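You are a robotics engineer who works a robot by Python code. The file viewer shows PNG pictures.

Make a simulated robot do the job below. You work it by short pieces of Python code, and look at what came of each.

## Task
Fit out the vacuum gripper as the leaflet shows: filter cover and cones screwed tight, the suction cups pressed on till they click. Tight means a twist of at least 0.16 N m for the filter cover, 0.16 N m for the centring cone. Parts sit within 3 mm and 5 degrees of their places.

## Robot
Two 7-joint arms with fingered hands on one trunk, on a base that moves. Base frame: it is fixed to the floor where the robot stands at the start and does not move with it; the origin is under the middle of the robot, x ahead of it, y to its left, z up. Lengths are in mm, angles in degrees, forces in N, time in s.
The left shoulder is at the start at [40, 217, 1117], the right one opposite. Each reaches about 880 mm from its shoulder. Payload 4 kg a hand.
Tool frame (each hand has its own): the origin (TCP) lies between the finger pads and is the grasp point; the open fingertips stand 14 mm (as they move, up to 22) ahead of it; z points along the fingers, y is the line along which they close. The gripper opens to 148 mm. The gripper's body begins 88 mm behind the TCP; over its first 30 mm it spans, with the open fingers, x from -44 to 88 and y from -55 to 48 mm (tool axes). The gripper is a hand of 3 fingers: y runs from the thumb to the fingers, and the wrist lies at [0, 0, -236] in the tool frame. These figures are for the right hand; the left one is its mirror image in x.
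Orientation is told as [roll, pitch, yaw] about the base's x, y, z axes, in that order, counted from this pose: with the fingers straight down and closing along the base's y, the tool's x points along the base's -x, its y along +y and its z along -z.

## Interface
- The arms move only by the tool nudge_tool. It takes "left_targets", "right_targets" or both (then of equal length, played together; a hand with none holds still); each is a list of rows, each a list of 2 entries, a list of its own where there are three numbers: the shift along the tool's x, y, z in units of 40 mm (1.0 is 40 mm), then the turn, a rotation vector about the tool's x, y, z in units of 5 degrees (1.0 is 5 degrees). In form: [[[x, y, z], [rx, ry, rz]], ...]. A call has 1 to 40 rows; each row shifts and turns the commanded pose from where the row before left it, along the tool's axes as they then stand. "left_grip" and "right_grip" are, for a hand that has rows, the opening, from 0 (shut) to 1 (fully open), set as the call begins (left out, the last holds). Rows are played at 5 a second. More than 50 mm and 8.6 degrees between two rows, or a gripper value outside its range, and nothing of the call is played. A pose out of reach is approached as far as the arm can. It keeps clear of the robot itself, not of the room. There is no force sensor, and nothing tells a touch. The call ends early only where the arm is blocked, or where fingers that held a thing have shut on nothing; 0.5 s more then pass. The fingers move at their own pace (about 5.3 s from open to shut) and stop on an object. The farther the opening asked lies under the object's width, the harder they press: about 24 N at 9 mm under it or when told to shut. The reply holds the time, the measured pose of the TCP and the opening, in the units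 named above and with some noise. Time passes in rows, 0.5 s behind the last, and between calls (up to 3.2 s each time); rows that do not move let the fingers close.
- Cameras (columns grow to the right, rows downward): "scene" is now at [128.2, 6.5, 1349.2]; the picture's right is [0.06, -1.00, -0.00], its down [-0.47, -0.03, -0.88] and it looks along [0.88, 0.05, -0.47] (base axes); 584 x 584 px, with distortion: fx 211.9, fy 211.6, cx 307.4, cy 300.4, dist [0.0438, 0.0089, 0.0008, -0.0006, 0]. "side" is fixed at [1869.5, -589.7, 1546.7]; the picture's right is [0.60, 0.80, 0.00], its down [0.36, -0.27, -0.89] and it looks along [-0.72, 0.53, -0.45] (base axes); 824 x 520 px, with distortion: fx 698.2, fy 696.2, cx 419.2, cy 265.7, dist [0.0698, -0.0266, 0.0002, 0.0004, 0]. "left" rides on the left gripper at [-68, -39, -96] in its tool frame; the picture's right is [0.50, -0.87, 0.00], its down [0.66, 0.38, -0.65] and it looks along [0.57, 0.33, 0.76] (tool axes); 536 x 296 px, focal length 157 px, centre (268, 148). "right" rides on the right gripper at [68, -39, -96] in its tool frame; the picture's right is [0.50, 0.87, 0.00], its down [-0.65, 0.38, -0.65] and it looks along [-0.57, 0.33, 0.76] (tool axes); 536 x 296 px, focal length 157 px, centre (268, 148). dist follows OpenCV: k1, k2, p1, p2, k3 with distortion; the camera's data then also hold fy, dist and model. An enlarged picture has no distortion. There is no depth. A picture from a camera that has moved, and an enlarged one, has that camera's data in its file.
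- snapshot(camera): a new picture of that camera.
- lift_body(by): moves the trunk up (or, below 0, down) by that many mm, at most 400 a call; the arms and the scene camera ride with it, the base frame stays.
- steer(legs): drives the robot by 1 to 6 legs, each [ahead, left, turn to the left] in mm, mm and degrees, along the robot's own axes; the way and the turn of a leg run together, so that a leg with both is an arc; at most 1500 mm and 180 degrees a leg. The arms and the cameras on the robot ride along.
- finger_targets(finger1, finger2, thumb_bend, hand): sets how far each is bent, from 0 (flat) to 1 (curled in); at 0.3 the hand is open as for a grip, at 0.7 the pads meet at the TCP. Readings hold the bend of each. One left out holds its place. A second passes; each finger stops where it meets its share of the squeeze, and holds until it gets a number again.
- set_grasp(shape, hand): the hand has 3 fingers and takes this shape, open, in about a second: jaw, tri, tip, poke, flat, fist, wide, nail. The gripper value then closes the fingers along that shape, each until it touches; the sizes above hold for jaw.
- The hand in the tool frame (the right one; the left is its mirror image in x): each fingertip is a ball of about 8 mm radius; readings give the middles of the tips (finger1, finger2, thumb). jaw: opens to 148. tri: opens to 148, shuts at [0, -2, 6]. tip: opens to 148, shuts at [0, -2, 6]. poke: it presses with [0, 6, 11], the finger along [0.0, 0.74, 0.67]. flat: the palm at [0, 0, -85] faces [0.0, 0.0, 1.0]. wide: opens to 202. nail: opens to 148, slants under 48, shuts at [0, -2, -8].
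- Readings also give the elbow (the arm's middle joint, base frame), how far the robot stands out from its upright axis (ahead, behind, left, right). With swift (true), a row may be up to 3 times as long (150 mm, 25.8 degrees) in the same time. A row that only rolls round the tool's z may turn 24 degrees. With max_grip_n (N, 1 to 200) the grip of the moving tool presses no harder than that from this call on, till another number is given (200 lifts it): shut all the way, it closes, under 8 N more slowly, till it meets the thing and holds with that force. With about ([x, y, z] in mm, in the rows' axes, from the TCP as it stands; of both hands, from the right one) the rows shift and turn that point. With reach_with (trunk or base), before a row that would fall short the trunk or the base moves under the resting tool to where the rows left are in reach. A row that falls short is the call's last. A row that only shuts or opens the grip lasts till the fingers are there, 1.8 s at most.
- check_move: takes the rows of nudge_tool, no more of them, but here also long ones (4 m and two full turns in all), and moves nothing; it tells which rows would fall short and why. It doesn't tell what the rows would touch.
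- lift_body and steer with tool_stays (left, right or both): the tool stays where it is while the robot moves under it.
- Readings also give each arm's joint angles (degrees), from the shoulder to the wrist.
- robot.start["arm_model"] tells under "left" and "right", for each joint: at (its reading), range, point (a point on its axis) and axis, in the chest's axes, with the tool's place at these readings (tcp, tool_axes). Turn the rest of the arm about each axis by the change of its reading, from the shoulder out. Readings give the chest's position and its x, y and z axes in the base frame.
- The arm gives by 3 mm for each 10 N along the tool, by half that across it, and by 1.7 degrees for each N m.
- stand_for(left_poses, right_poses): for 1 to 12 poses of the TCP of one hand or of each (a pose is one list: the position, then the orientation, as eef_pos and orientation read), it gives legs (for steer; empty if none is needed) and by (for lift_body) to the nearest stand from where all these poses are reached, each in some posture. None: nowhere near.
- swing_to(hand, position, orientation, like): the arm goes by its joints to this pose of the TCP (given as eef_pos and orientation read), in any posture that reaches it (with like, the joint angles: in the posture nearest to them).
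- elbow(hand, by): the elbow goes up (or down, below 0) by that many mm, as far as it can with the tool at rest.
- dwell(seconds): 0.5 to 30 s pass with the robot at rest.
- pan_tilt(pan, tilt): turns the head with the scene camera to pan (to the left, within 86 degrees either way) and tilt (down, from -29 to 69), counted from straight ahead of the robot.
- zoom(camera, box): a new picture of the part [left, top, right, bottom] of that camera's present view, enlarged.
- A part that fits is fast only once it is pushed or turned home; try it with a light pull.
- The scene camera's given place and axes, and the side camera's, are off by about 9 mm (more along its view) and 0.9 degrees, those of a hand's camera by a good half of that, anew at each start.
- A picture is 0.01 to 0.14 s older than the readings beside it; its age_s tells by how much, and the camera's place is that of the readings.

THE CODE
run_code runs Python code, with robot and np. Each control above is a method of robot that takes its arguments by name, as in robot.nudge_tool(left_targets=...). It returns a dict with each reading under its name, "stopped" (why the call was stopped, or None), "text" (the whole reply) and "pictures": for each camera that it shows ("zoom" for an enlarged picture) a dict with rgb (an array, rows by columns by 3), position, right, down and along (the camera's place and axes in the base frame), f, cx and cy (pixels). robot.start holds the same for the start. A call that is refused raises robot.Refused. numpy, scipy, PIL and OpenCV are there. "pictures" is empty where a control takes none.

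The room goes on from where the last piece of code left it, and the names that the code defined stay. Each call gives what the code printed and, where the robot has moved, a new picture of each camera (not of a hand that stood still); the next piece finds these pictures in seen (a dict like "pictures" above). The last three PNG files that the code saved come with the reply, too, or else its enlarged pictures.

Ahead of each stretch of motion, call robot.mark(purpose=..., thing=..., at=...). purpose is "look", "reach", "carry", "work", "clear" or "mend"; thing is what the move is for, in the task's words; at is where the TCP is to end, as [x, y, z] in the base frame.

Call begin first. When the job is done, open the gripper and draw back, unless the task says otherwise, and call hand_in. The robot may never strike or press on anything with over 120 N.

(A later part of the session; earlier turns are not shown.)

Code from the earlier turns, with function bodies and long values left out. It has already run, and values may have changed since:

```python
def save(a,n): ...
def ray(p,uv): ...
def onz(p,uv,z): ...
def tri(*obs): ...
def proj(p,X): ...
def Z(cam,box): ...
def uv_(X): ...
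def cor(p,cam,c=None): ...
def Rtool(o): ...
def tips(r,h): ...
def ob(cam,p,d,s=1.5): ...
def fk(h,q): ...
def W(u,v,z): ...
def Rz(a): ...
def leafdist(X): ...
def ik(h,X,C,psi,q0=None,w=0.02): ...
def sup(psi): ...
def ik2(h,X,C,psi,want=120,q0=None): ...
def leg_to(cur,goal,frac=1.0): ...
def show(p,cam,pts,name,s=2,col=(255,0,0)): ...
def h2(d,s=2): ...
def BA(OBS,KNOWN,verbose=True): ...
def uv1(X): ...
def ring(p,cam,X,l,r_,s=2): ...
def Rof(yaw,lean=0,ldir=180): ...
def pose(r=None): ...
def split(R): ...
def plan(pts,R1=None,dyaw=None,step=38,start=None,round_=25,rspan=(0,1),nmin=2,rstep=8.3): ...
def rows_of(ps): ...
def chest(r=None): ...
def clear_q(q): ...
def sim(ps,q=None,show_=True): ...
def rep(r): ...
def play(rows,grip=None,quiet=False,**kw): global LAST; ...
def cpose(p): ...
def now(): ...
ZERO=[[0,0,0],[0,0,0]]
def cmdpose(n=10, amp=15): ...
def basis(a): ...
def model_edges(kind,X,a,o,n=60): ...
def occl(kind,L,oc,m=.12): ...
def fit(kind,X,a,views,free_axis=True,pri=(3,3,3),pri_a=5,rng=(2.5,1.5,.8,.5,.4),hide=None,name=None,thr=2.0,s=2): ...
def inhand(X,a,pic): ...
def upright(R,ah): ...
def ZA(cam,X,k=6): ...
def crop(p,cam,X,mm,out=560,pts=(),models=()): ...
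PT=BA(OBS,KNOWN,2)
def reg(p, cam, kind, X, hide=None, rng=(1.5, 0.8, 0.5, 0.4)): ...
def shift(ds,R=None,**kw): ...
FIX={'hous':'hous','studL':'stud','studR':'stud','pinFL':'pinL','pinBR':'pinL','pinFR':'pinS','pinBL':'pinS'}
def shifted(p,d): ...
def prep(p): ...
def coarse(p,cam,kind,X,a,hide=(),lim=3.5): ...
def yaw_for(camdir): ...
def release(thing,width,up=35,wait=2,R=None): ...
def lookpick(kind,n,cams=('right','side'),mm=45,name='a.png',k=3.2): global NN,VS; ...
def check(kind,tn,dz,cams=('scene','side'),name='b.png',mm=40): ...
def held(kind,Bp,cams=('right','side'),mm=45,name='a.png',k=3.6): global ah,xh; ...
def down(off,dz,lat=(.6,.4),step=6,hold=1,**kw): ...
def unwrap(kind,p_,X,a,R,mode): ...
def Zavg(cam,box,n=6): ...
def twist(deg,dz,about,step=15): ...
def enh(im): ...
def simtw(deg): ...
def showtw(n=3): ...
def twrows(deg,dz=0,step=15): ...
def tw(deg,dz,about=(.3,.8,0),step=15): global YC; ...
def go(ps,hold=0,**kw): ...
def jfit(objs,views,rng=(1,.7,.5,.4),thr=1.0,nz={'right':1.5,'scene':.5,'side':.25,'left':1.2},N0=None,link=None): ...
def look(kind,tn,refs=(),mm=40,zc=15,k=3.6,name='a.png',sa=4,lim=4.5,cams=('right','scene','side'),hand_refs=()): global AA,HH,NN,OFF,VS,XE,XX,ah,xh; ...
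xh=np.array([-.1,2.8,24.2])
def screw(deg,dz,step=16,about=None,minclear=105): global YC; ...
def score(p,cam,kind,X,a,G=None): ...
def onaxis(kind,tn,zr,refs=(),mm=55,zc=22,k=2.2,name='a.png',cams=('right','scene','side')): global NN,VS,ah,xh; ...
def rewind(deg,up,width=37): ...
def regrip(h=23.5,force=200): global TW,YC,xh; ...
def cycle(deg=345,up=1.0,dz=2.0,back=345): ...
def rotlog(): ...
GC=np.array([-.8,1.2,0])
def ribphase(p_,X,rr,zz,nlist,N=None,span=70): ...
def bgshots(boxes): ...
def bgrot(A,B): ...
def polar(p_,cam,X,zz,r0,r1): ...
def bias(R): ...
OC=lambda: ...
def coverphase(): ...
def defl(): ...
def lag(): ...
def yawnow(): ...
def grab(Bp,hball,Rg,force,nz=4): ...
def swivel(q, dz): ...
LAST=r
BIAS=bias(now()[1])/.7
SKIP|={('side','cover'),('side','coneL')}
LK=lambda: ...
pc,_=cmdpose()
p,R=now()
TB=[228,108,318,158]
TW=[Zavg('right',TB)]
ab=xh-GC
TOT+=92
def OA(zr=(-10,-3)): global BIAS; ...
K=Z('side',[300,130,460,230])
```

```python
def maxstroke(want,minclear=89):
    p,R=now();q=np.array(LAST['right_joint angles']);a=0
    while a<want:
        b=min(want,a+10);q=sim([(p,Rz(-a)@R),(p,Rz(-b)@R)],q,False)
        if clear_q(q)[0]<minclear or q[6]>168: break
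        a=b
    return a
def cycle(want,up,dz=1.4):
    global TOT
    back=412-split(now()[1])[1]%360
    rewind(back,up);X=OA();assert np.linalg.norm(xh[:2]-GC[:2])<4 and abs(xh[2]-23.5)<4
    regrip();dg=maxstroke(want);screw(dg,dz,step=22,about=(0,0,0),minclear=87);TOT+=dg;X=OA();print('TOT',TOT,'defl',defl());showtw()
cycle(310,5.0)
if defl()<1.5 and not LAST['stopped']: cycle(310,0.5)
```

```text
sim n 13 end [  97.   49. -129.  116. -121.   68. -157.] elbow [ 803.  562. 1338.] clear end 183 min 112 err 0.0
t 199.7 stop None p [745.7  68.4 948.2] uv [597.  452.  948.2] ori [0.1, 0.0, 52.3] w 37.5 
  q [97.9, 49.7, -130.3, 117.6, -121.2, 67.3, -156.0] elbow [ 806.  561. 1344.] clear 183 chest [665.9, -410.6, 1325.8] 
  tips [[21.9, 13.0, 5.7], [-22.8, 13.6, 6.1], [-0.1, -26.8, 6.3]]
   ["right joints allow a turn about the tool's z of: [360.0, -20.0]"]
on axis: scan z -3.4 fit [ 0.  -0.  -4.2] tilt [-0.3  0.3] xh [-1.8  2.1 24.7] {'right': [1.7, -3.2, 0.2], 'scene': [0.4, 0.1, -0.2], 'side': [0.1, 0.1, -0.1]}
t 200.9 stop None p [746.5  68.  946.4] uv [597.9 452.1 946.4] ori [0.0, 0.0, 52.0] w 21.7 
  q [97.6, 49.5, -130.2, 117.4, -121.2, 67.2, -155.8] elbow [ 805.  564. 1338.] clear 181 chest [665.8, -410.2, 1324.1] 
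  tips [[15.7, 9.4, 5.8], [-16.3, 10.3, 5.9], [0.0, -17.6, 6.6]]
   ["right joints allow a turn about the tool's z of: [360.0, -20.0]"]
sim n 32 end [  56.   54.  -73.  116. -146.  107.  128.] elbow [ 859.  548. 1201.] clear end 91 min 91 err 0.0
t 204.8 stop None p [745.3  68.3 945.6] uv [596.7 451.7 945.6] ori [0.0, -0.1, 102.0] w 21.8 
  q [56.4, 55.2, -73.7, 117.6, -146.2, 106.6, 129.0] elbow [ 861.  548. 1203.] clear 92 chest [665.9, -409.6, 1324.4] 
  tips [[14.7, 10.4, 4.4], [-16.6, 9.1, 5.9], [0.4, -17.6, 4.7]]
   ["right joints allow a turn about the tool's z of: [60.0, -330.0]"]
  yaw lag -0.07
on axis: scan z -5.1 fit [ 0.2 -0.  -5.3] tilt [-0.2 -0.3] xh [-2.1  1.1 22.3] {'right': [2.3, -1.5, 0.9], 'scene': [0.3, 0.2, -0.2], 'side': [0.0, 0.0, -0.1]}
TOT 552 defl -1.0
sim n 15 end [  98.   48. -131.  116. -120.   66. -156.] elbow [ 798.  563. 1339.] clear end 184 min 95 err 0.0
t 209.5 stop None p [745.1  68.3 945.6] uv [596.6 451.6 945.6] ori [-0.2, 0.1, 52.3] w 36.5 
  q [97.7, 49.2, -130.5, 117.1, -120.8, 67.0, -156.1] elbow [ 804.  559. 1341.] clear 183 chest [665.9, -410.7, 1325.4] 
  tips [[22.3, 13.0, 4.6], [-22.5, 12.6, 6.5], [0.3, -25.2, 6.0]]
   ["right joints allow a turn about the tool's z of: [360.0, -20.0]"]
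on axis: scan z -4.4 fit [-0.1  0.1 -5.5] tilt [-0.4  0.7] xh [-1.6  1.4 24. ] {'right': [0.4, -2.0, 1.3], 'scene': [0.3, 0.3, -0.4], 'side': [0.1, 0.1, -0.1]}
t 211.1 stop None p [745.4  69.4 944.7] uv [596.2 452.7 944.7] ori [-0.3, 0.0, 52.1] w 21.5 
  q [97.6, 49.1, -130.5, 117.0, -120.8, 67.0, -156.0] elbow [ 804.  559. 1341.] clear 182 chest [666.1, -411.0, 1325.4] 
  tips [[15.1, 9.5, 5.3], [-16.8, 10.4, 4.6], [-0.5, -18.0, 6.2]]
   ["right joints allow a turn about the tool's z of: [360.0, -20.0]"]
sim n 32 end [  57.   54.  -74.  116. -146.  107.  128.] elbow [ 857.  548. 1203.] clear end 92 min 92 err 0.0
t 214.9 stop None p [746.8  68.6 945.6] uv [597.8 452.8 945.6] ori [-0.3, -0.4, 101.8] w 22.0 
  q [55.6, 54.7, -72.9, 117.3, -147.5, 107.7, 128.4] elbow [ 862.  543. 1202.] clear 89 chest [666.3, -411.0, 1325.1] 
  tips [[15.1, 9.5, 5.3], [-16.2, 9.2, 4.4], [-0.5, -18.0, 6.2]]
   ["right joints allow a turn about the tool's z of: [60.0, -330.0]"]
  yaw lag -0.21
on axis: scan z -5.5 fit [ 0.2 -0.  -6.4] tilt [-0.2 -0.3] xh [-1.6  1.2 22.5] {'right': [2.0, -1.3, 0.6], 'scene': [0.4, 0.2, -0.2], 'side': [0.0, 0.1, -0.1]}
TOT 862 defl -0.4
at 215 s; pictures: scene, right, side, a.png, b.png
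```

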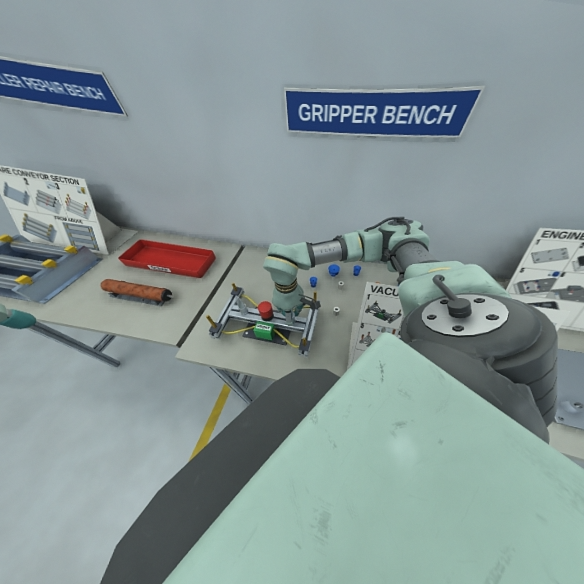

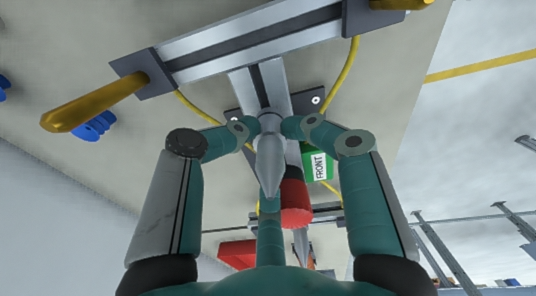

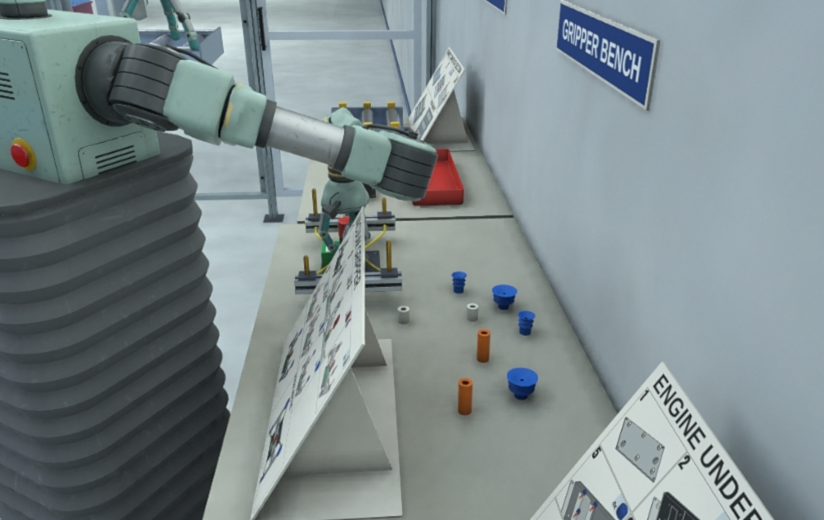

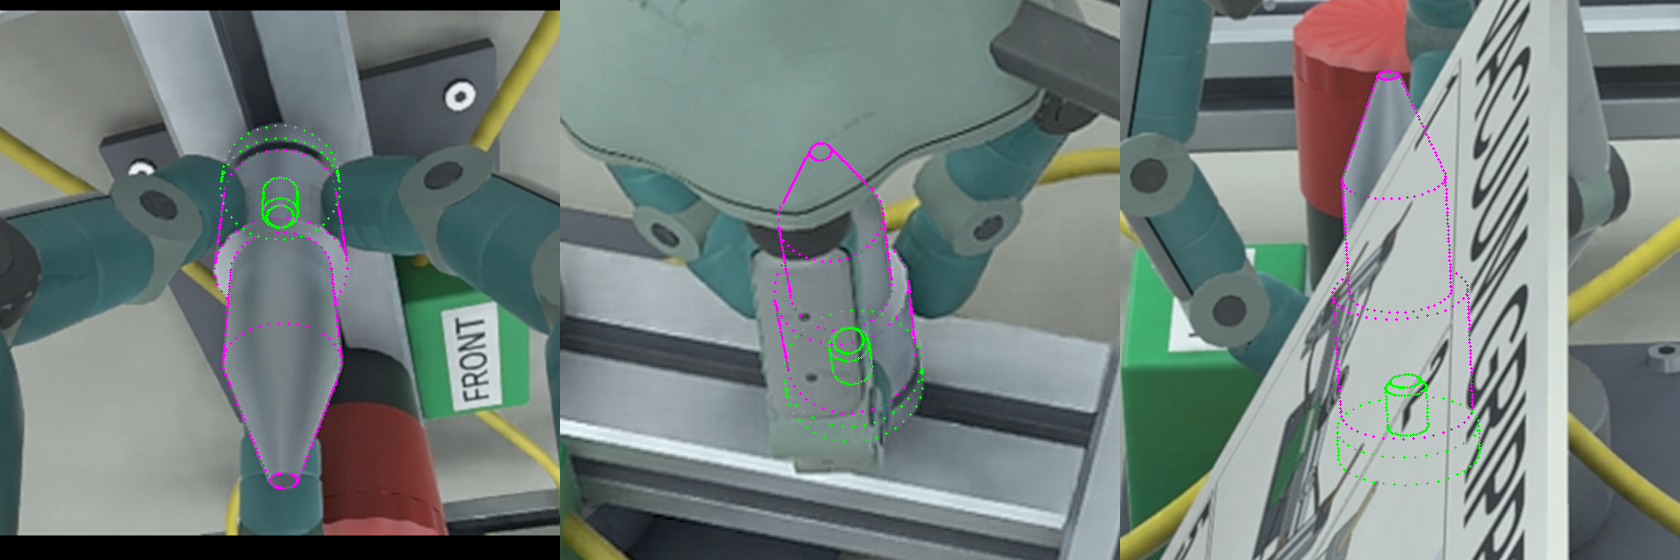

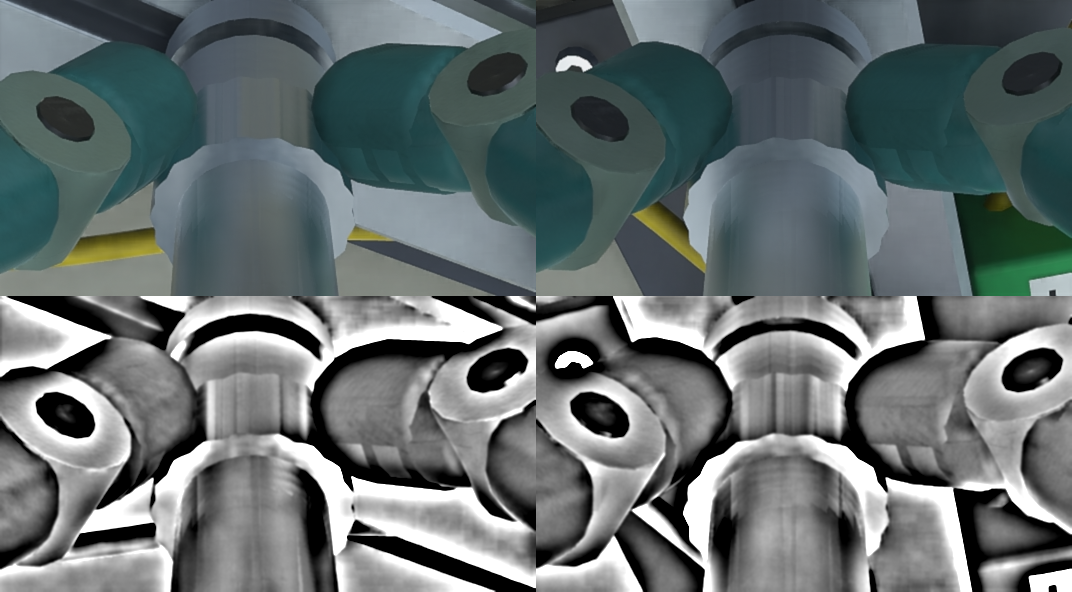

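```python
cycle(310,0.3)
if defl()<1.5 and not LAST['stopped']: cycle(1420-TOT,0.3,1.0)
print(lag(),ribphase(TW[0],OA(),13.1,26,[18]),ribphase(TW[-1],PT['studR']+[0,0,-8.3],13.1,26,[18]))
```

```text
sim n 15 end [  97.   49. -130.  116. -120.   66. -156.] elbow [ 799.  562. 1338.] clear end 182 min 92 err 0.0
t 219.7 stop None p [744.9  70.9 943.7] uv [595.  453.7 943.7] ori [0.0, 0.1, 52.2] w 36.3 
  q [97.5, 49.0, -130.7, 116.7, -120.7, 66.4, -155.9] elbow [ 802.  563. 1340.] clear 183 chest [665.3, -409.6, 1325.4] 
  tips [[22.2, 13.0, 6.7], [-23.0, 13.3, 5.9], [-0.3, -27.1, 5.9]]
   ["right joints allow a turn about the tool's z of: [360.0, -20.0]"]
on axis: scan z -6.5 fit [-0.1 -0.1 -6.7] tilt [-0.4  0.6] xh [-1.3 -0.2 22.5] {'right': [2.3, -2.4, 1.4], 'scene': [0.4, 0.2, -0.2], 'side': [0.0, 0.1, -0.1]}
t 221.2 stop None p [746.4  69.5 945.5] uv [597.  453.3 945.5] ori [-0.1, 0.1, 52.0] w 21.6 
  q [97.7, 49.3, -130.7, 117.1, -120.9, 66.6, -155.6] elbow [ 801.  562. 1340.] clear 182 chest [665.5, -409.5, 1325.4] 
  tips [[16.0, 9.0, 4.9], [-16.2, 10.1, 5.2], [-0.1, -16.9, 6.1]]
   ["right joints allow a turn about the tool's z of: [360.0, -20.0]"]
sim n 32 end [  56.   54.  -74.  116. -146.  106.  128.] elbow [ 858.  549. 1202.] clear end 91 min 91 err 0.0
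t 225.0 stop None p [747.4  70.8 943.2] uv [597.2 454.9 943.2] ori [0.0, 0.4, 101.7] w 21.6 
  q [55.9, 54.7, -72.9, 116.8, -146.3, 107.4, 128.3] elbow [ 862.  548. 1199.] clear 89 chest [666.2, -410.3, 1323.4] 
  tips [[16.0, 9.0, 4.9], [-15.3, 8.7, 5.7], [-0.1, -16.9, 6.1]]
   ["right joints allow a turn about the tool's z of: [60.0, -330.0]"]
  yaw lag -0.4
on axis: scan z -6.9 fit [ 0.2 -0.  -7.3] tilt [-0.2 -0.4] xh [-1.1  1.5 22.8] {'right': [2.2, -2.0, 1.4], 'scene': [0.6, -0.1, -0.1], 'side': [0.0, 0.0, -0.1]}
TOT 1172 defl 0.0
sim n 15 end [  97.   49. -130.  116. -120.   67. -157.] elbow [ 800.  563. 1335.] clear end 181 min 92 err 0.0
t 230.4 stop None p [745.   68.5 945.7] uv [596.4 451.7 945.7] ori [0.2, -0.3, 52.7] w 37.4 
  q [97.8, 48.9, -130.9, 117.5, -121.6, 66.6, -155.3] elbow [ 800.  562. 1340.] clear 183 chest [664.5, -410.2, 1324.3] 
  tips [[22.8, 13.2, 6.0], [-22.6, 13.2, 6.2], [-0.6, -26.8, 6.1]]
   ["right joints allow a turn about the tool's z of: [360.0, -20.0]"]
on axis: scan z -9.3 fit [-0.2  0.1 -8.7] tilt [-0.3  0.4] xh [-3.  -0.  26.2] {'right': [0.7, -3.0, 0.4], 'scene': [0.4, 0.4, -0.5], 'side': [0.0, 0.0, -0.0]}
t 231.6 stop None p [746.4  69.9 942.4] uv [596.8 453.7 942.4] ori [0.2, -0.3, 52.6] w 22.6 
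  q [97.3, 49.0, -131.0, 117.1, -121.9, 66.2, -155.4] elbow [ 801.  563. 1339.] clear 180 chest [664.3, -409.7, 1324.3] 
  tips [[15.9, 9.1, 4.7], [-15.4, 8.7, 5.2], [0.2, -18.5, 5.0]]
   ["right joints allow a turn about the tool's z of: [360.0, -20.0]"]
sim n 25 end [  65.   56.  -86.  116. -139.   97.   72.] elbow [ 853.  557. 1229.] clear end 111 min 111 err 0.0
t 234.8 stop None p [746.3  69.2 940. ] uv [597.1 453.  940. ] ori [0.3, -0.3, 164.7] w 23.0 
  q [64.9, 56.0, -85.9, 116.5, -139.5, 96.9, 72.1] elbow [ 854.  554. 1230.] clear 111 chest [664.1, -410.2, 1324.3] 
  tips [[15.9, 9.1, 4.7], [-14.8, 9.4, 5.0], [0.2, -18.5, 5.0]]
   ["right joints allow a turn about the tool's z of: [120.0, -270.0]"]
  yaw lag 0.03
on axis: scan z -8.3 fit [ 0.  -0.1 -8.1] tilt [ 0.  -0.3] xh [-0.5  1.  20.8] {'right': [1.9, 0.3, 0.5], 'scene': [0.3, 0.1, -0.2], 'side': [0.0, -0.0, -0.1]}
TOT 1420 defl 0.4
on axis: scan z -8.3 fit [ 0.  -0.1 -8.1] tilt [ 0.  -0.3] xh [-0.5  1.  20.8] {'right': [1.9, 0.3, 0.5], 'scene': [0.3, 0.2, -0.2], 'side': [0.1, 0.0, -0.1]}
0.03261548581599527 [(18, 0.095, 0.1)] [(18, 0.207, 3.5)]
at 235 s; pictures: scene, right, side, b.png, a.png
```

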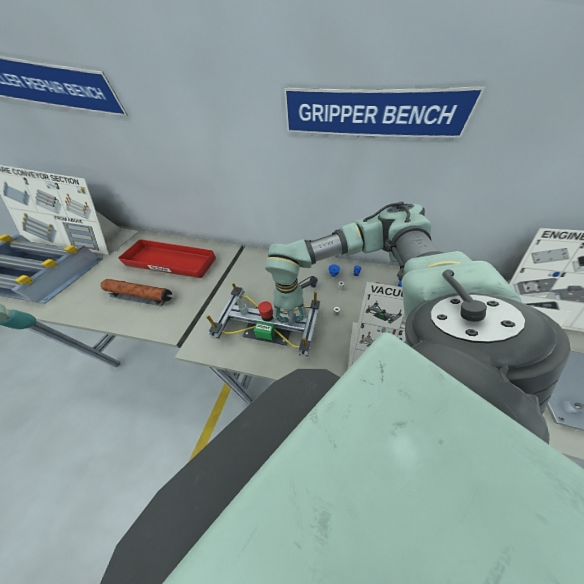

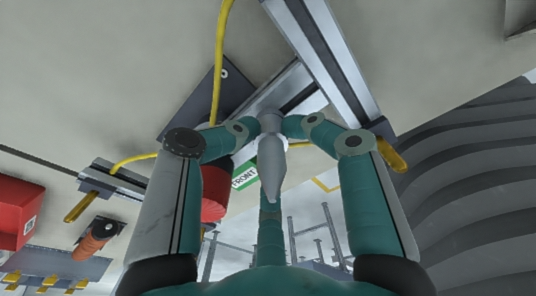

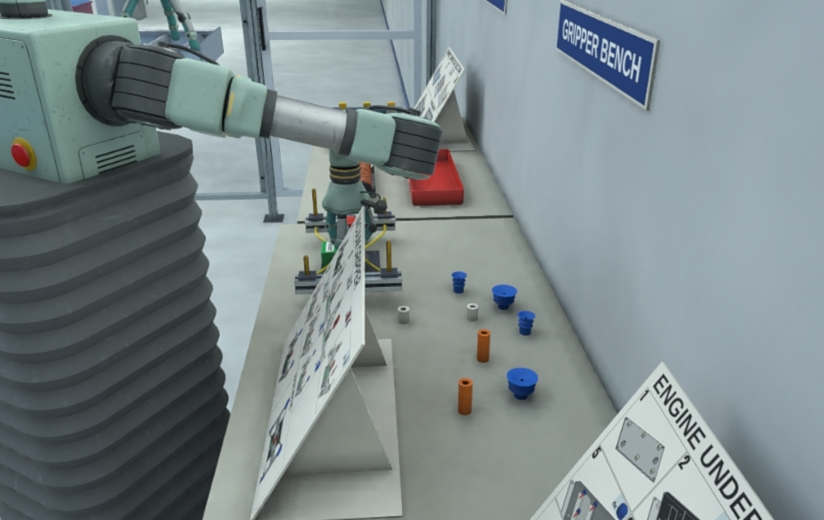

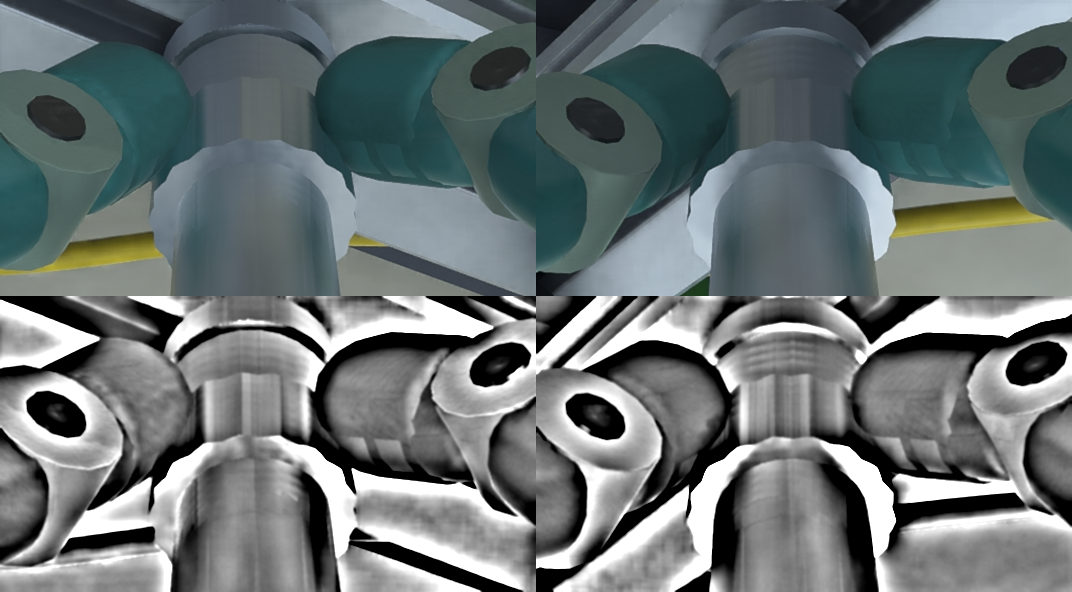

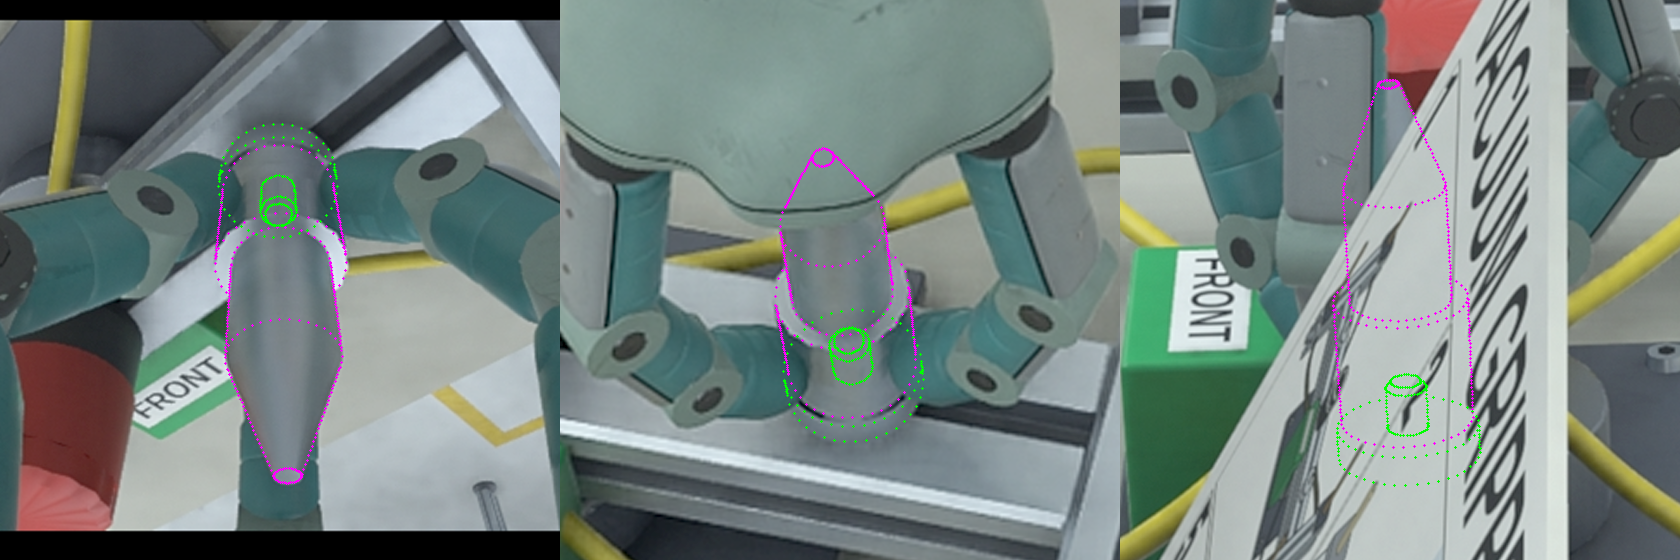

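```python
for dg in (28,13,11,10):
    r=screw(dg,0,step=7,about=(0,0,0),minclear=87);TOT+=dg;X=OA();print('   -> TOT',TOT,ribphase(TW[-1],X,13.1,26,[18]),'defl',defl(),'lag',round(lag(),2))
    if lag()>.65 or defl()>4.2 or r['stopped']: break
showtw()
```

```text
sim n 3 end [  61.   55.  -80.  116. -142.  100.   97.] elbow [ 856.  552. 1216.] clear end 101 min 101 err 0.0
t 236.3 stop None p [746.4  69.1 940.9] uv [597.2 453.  940.9] ori [0.4, -0.2, 136.9] w 23.0 
  q [60.6, 55.5, -80.1, 116.3, -142.4, 100.8, 97.0] elbow [ 858.  554. 1216.] clear 101 chest [664.6, -410.4, 1324.3] 
  tips [[17.8, 5.8, 4.7], [-12.1, 11.6, 4.7], [0.2, -18.5, 5.0]]
   ["right joints allow a turn about the tool's z of: [90.0, -300.0]"]
  yaw lag 0.33
on axis: scan z -8.3 fit [-0.1 -0.  -8.1] tilt [ 0.  -0.2] xh [ 0.5  0.9 20.1] {'right': [-0.0, 0.1, -0.5], 'scene': [0.3, 0.2, -0.2], 'side': [0.0, 0.0, -0.0]}
   -> TOT 1448 [(18, 0.213, 12.4)] defl 3.9 lag 0.33
sim n 2 end [  59.   55.  -78.  116. -143.  102.  108.] elbow [ 859.  550. 1210.] clear end 96 min 96 err 0.0
t 237.6 stop None p [746.   69.8 940. ] uv [596.5 453.4 940. ] ori [0.4, -0.1, 124.2] w 22.5 
  q [59.7, 55.6, -79.0, 116.6, -143.1, 101.6, 109.3] elbow [ 862.  553. 1214.] clear 99 chest [664.6, -410.0, 1324.3] 
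  tips [[17.3, 6.3, 4.7], [-13.6, 12.2, 5.4], [0.2, -18.5, 5.0]]
   ["right joints allow a turn about the tool's z of: [80.0, -310.0]"]
  yaw lag 0.68
on axis: scan z -8.6 fit [-0.1  0.  -8.3] tilt [-0.  -0.3] xh [-0.2  0.7 20.1] {'right': [1.5, -0.3, 0.8], 'scene': [0.5, 0.0, -0.1], 'side': [0.0, 0.0, -0.1]}
   -> TOT 1461 [(18, 0.214, 1.6)] defl 3.5 lag 0.68
at 238 s; pictures: scene, right, side, a.png, b.png
```

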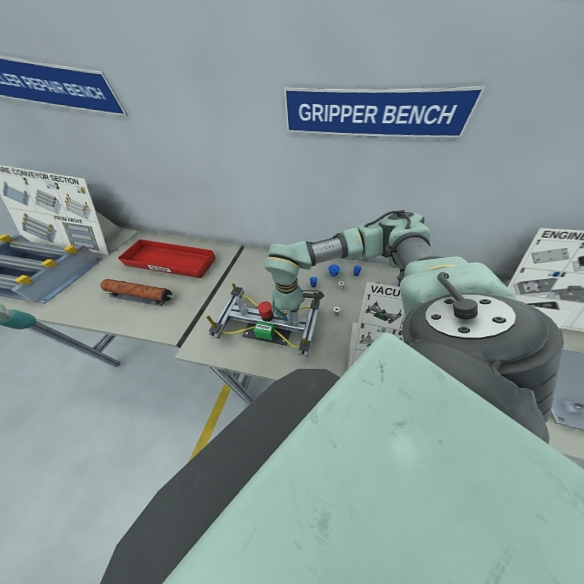

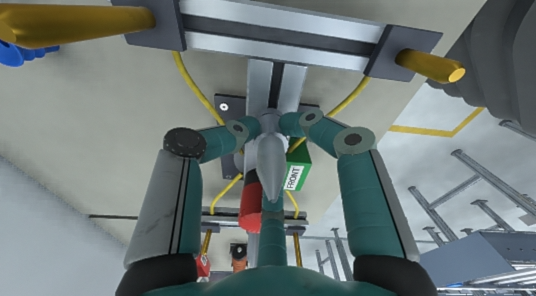

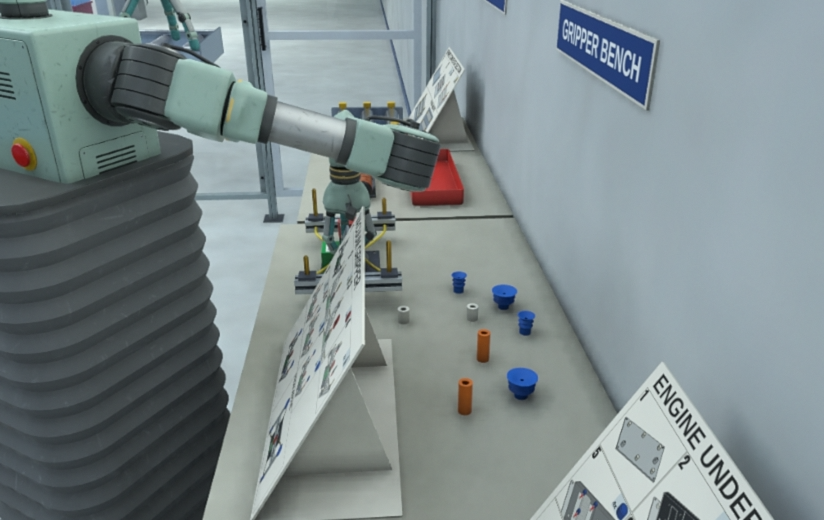

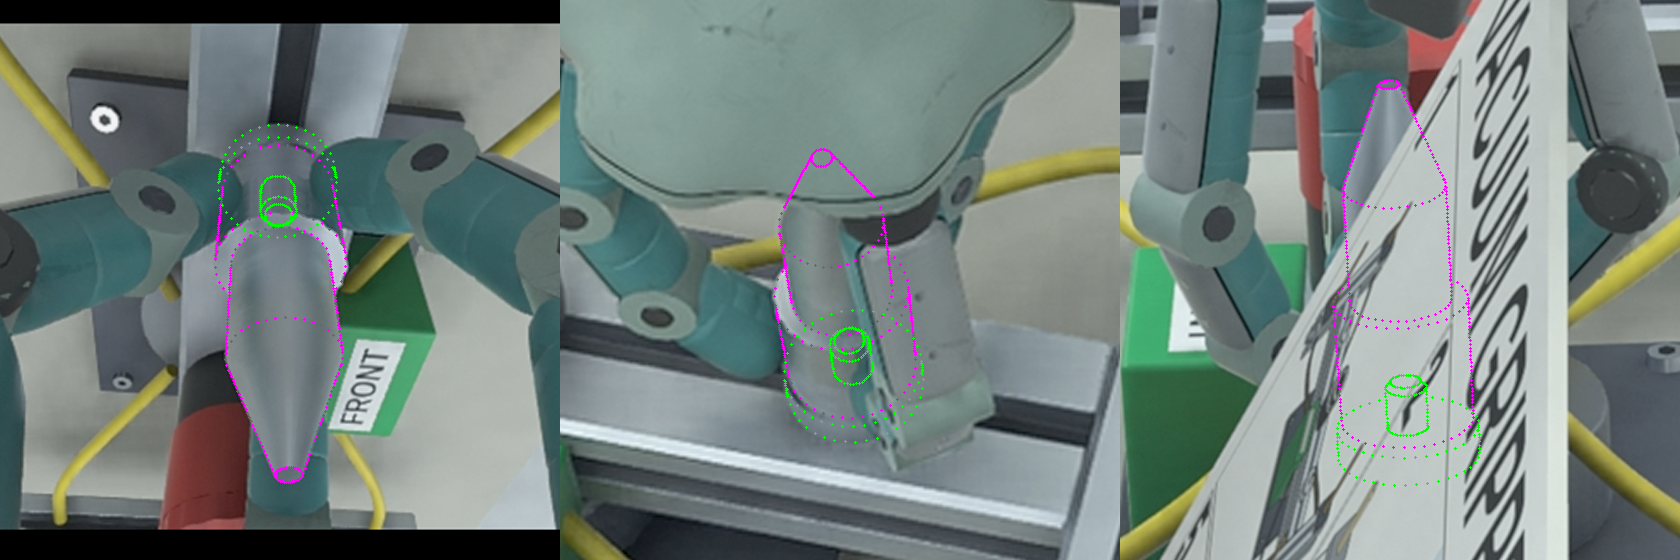

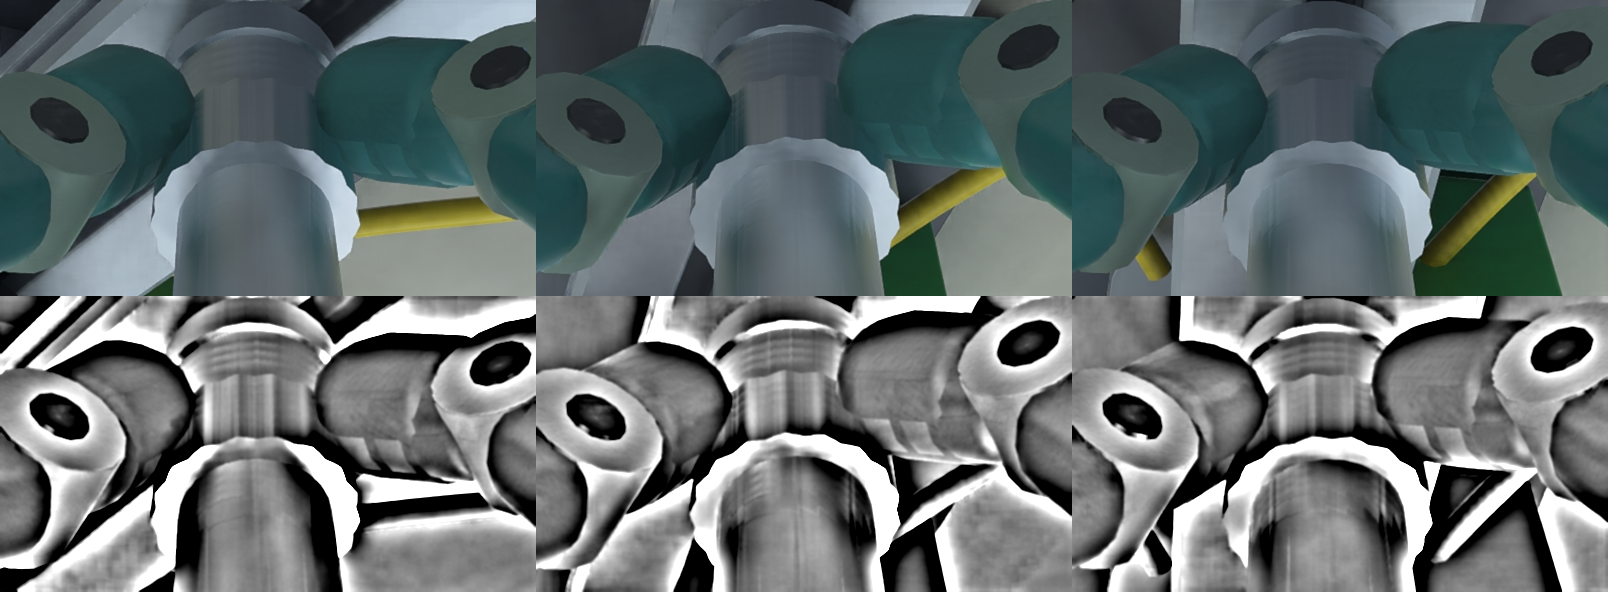

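```python
r=screw(9,0,step=5,about=(0,0,0),minclear=87);TOT+=9;X=OA();print('   -> TOT',TOT,ribphase(TW[-1],X,13.1,26,[18]),'defl',defl(),'lag',round(lag(),2));showtw()
```

```text
sim n 1 end [  58.   55.  -77.  116. -144.  103.  117.] elbow [ 858.  550. 1208.] clear end 95 min 95 err 0.0
t 238.8 stop None p [747.5  68.2 939.6] uv [598.7 452.8 939.6] ori [0.5, -0.1, 115.3] w 21.7 
  q [58.1, 55.6, -77.0, 116.9, -144.1, 102.8, 117.4] elbow [ 865.  547. 1208.] clear 96 chest [666.6, -411.1, 1326.2] 
  tips [[16.0, 5.5, 5.0], [-13.9, 13.5, 6.6], [0.2, -18.5, 5.0]]
   ["right joints allow a turn about the tool's z of: [70.0, -320.0]"]
  yaw lag 0.65
on axis: scan z -10.0 fit [-0.1 -0.  -9.8] tilt [-0.1 -0.4] xh [-3.5  0.8 20.3] {'right': [2.1, -0.4, -0.2], 'scene': [0.4, 0.1, -0.2], 'side': [0.0, 0.0, -0.1]}
   -> TOT 1470 [(18, 0.216, 1.0)] defl 4.0 lag 0.65
at 239 s; pictures: scene, right, side, a.png, b.png
```

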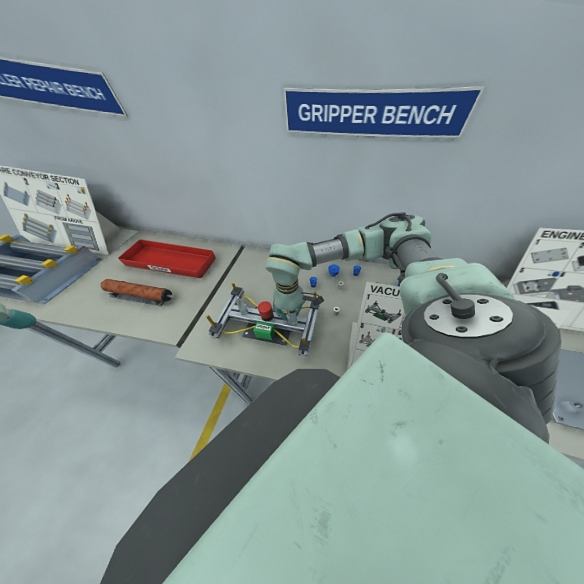

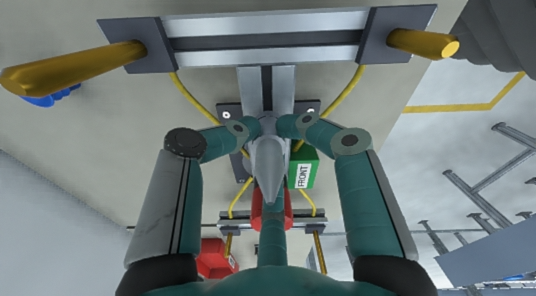

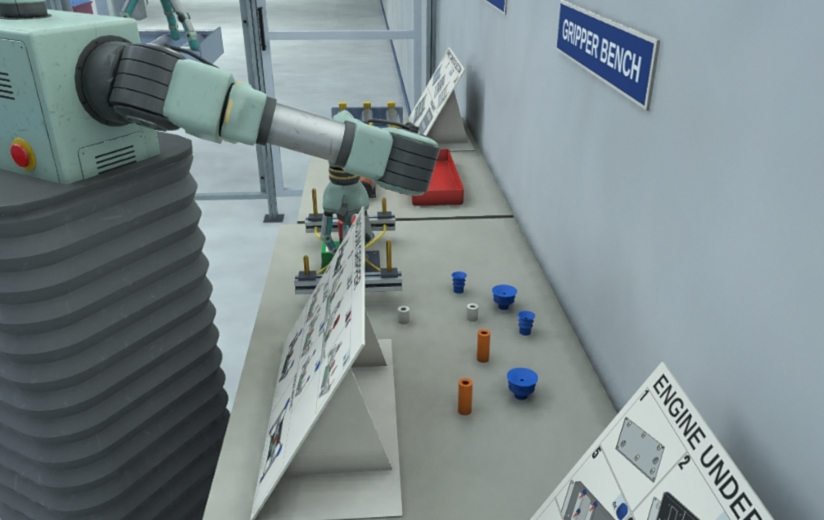

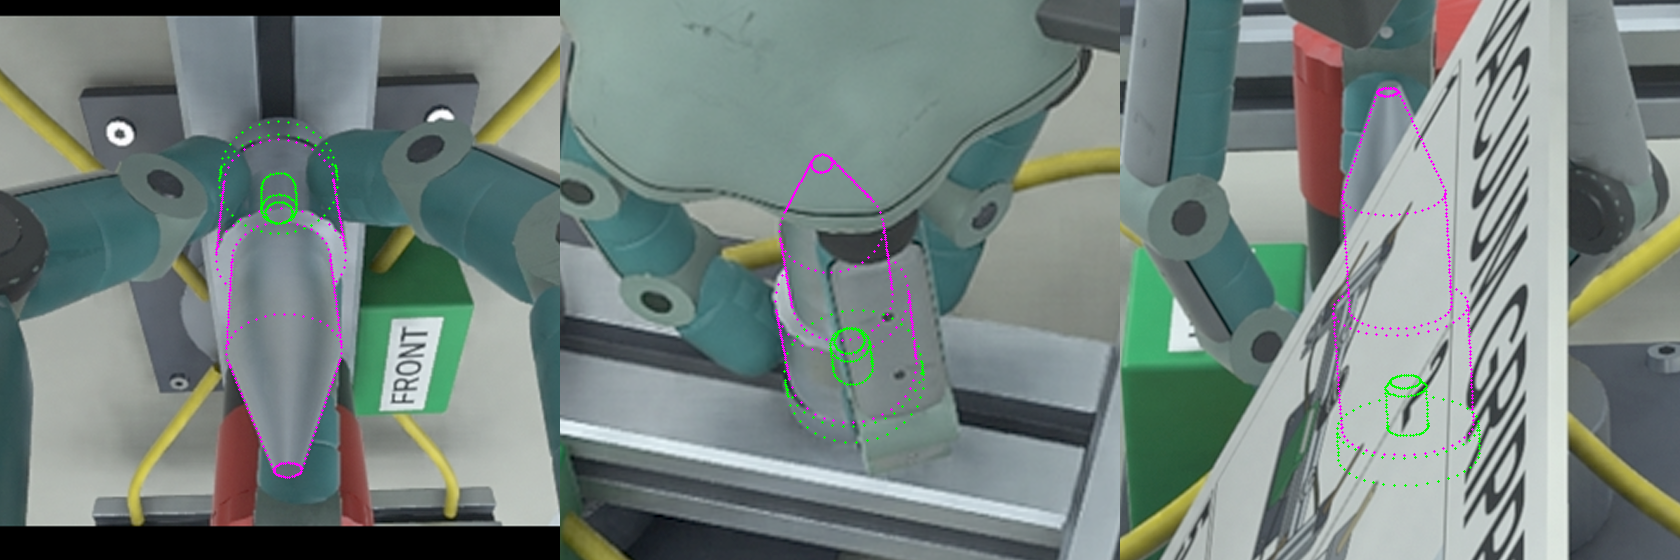

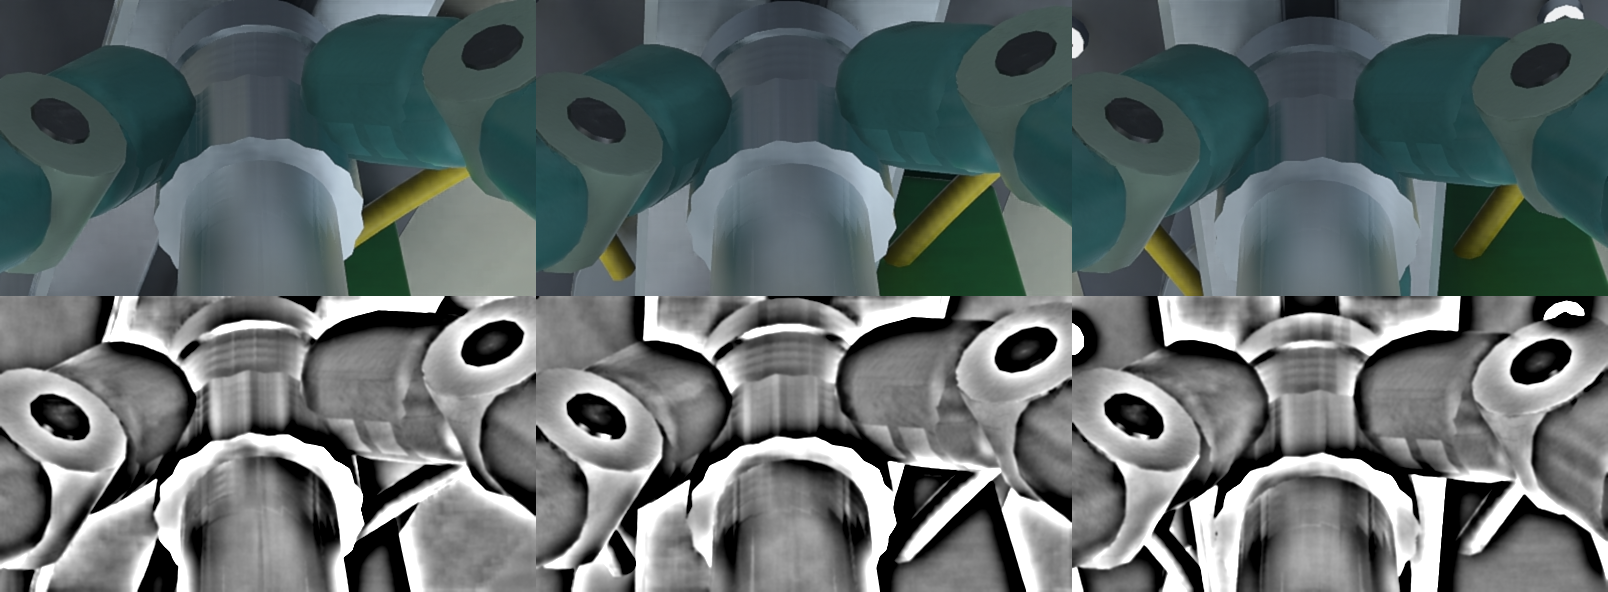

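```python
PT['coneR']=PT['studR']+[0,0,-8.3];FIX['coneR']='cone';SKIP|={('side','coneR')}
BX=[[400,60,480,110],[420,150,520,210],[310,180,350,205],[400,220,480,270]]
Ba=bgshots(BX);l0=lag()
robot.mark(purpose='clear',thing='centring cone',at=(now()[0]+[0,0,70]).round().tolist())
r=play([[[0,0,-2.5/40],[0,0,0]],ZERO],grip=37/148);Bb=bgshots(BX);print(l0,lag(),bgrot(Ba,Bb))
X=OA((-9,-7));print(ribphase(Zavg('right',TB),X,13.1,26,[18]))
Rg=Rof(yaw_for(85));G=PT['whA']+[0,0,-28+25]
p,R=now();ps=plan([p+[0,0,115],W(700,530,1050),G+W(-5,0,120),G+[0,0,40]],Rg,start=(p,R),rspan=(.15,.6),round_=16);q=sim(ps)
q=sim(plan([G],Rg,start=ps[-1]),q);g2=PT['pinFR']+[0,0,33]
for cd in (80,200):
    q2=sim(plan([G+[0,0,110],W(700,450,1040),g2+W(5,5,45),g2],Rof(yaw_for(cd)),start=(G,Rg),rspan=(.3,.9)),q);sim(plan([g2-[0,0,47]],start=(g2,Rof(yaw_for(cd)))),q2)
```

```text
t 239.9 stop None p [746.4  70.4 943.8] uv [596.6 454.1 943.8] ori [0.5, -0.2, 114.5] w 37.1 
  q [58.4, 55.6, -76.7, 116.9, -143.9, 103.3, 117.8] elbow [ 863.  551. 1208.] clear 98 chest [665.3, -410.3, 1325.8] 
  tips [[22.5, 13.6, 4.7], [-22.2, 14.5, 6.1], [-0.3, -25.7, 6.2]]
   ["right joints allow a turn about the tool's z of: [70.0, -320.0]"]
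0.6516474652017905 -0.12562781839710624 (array([ 0.031,  0.079, -0.825]), 47, 0.011)
on axis: scan z -9.0 fit [-0.  -0.  -8.3] tilt [-0.2 -0.3] xh [-0.5  0.9 23.5] {'right': [2.3, -0.5, 1.4], 'scene': [0.4, 0.1, -0.2], 'side': [0.0, 0.1, -0.1]}
[(18, 0.215, 1.7)]
sim n 19 end [  65.   78.  -96.  112. -129.   76.   19.] elbow [ 988.  548. 1280.] clear end 92 min 92 err 0.0
sim n 3 end [  61.   75.  -97.  108. -130.   69.   22.] elbow [ 975.  549. 1263.] clear end 75 min 75 err 0.0
sim n 11 end [  71.   58.  -92.  140. -143.  104.   56.] elbow [ 863.  563. 1256.] clear end 132 min 80 err 0.0
sim n 3 end [  65.   57.  -95.  136. -148.   99.   57.] elbow [ 864.  557. 1231.] clear end 99 min 99 err 0.0
sim n 20 end [  80.   58. -103.  140. -139.   97.  -58.] elbow [ 854.  567. 1282.] clear end 149 min 80 err 0.0
sim n 3 end [  74.   56. -106.  136. -145.   92.  -57.] elbow [ 851.  562. 1256.] clear end 116 min 116 err 0.0
at 240 s; pictures: scene, right, side, a.png
```

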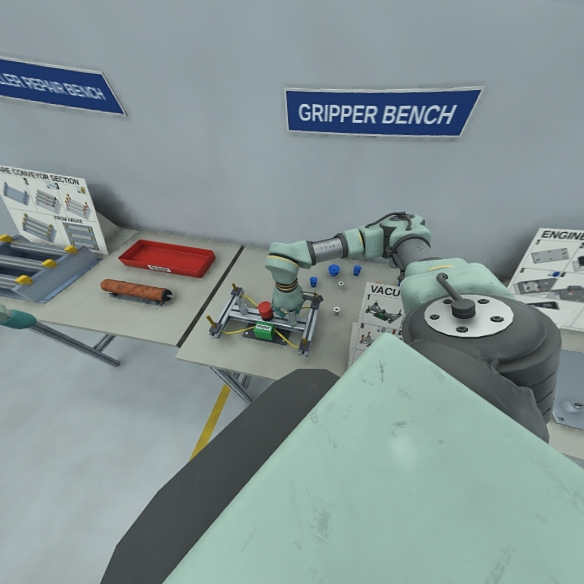

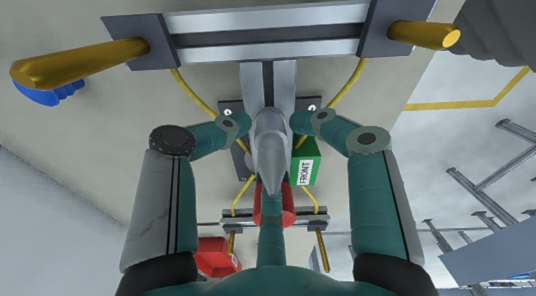

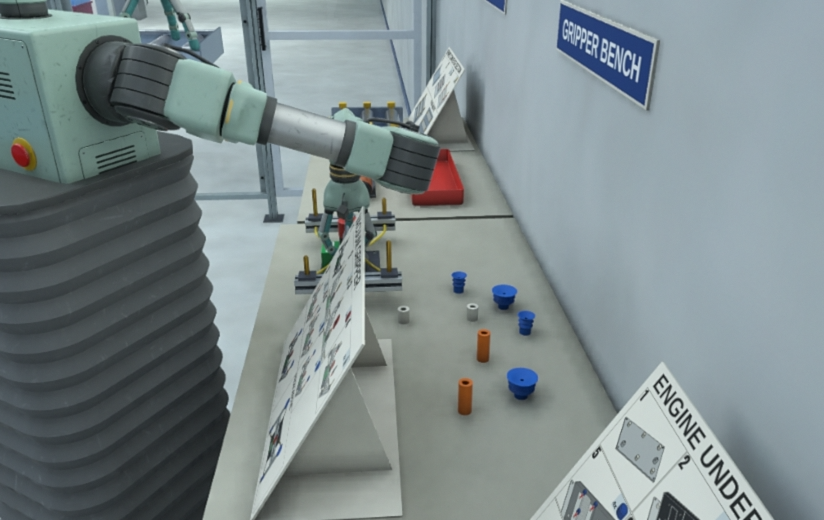

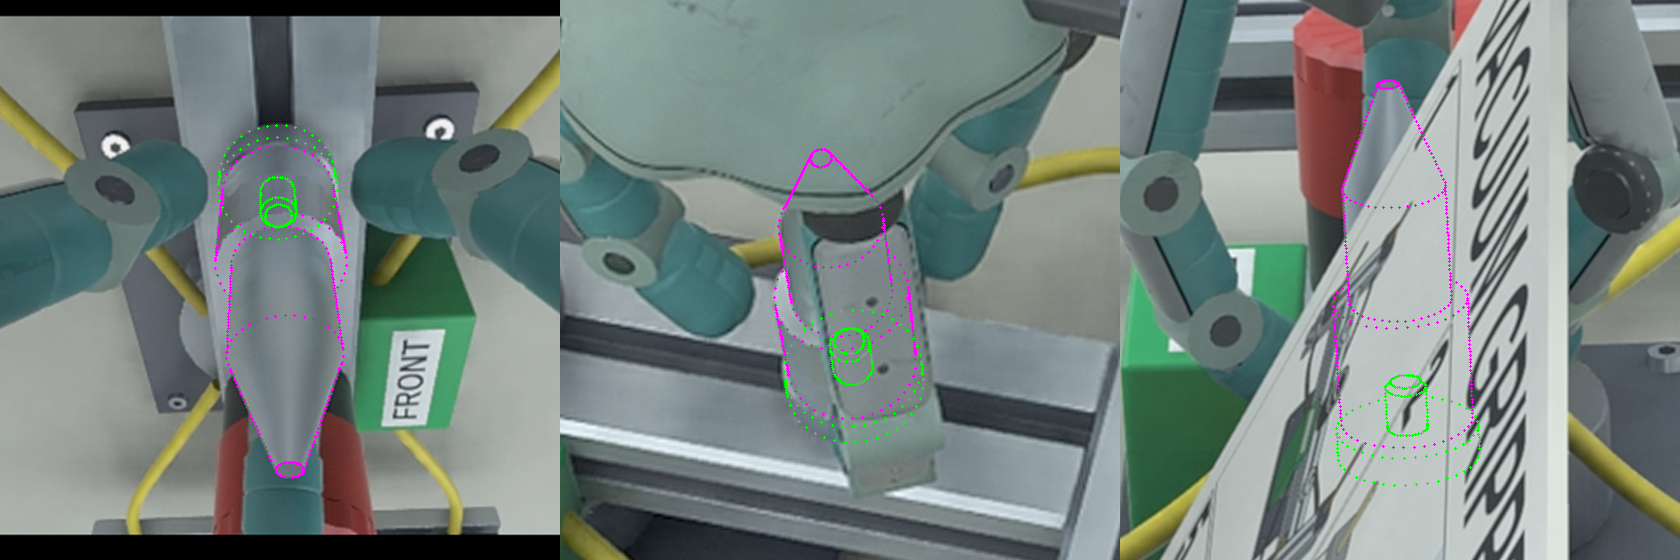

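```python
p,R=now();r=go(plan([p+[0,0,50]],start=(p,R),step=30),quiet=True)
robot.mark(purpose='reach',thing='short spacer',at=G.round().tolist())
p,R=now();ps=plan([p+[0,0,60],W(700,530,1050),G+W(-5,0,120),G+[0,0,40]],Rg,start=(p,R),rspan=(.05,.55),round_=14,rstep=13);q=sim(ps)
r=go(ps,1,grip=40/148)
Bp=lookpick('wh','whA',('right','side','scene'),mm=35,k=4)
K=ZA('scene',PT['lTL']+[0,0,30],5);K2=ZA('side',PT['lTL']+[0,0,30],4);save(np.hstack([K['rgb'][:517],K2['rgb'][:517]]),'b.png')
```

```text
off goal [-0.1  0.4  0.2] [ 0.4 -1.2  0.7]
sim n 13 end [  64.   78.  -95.  112. -129.   76.   19.] elbow [ 989.  547. 1279.] clear end 92 min 92 err 0.0
t 244.5 stop None p [922.2  79.9 913.2] uv [740.8 555.  913.2] ori [0.1, 0.2, -157.2] w 41.6 
  q [61.4, 78.6, -92.0, 113.2, -130.2, 76.9, 19.1] elbow [ 992.  544. 1276.] clear 90 chest [667.4, -410.0, 1326.0] 
  tips [[24.5, 14.0, 6.9], [-23.7, 14.4, 6.1], [0.1, -28.0, 6.3]]
   ["right joints allow a turn about the tool's z of: [150.0, -190.0]"]
  off goal [-0.6  1.  -2.3] [ 0.3  0.8 -1.6]
part at [740.1 554.2 849.7] vs map [-0.4 -0.1 -0.1] cam {'right': [0.5, -1.4, 0.5], 'scene': [0.2, 0.1, 0.0], 'side': [-0.0, 0.0, 0.1]}
at 244 s; pictures: scene, right, side, a.png, b.png
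```

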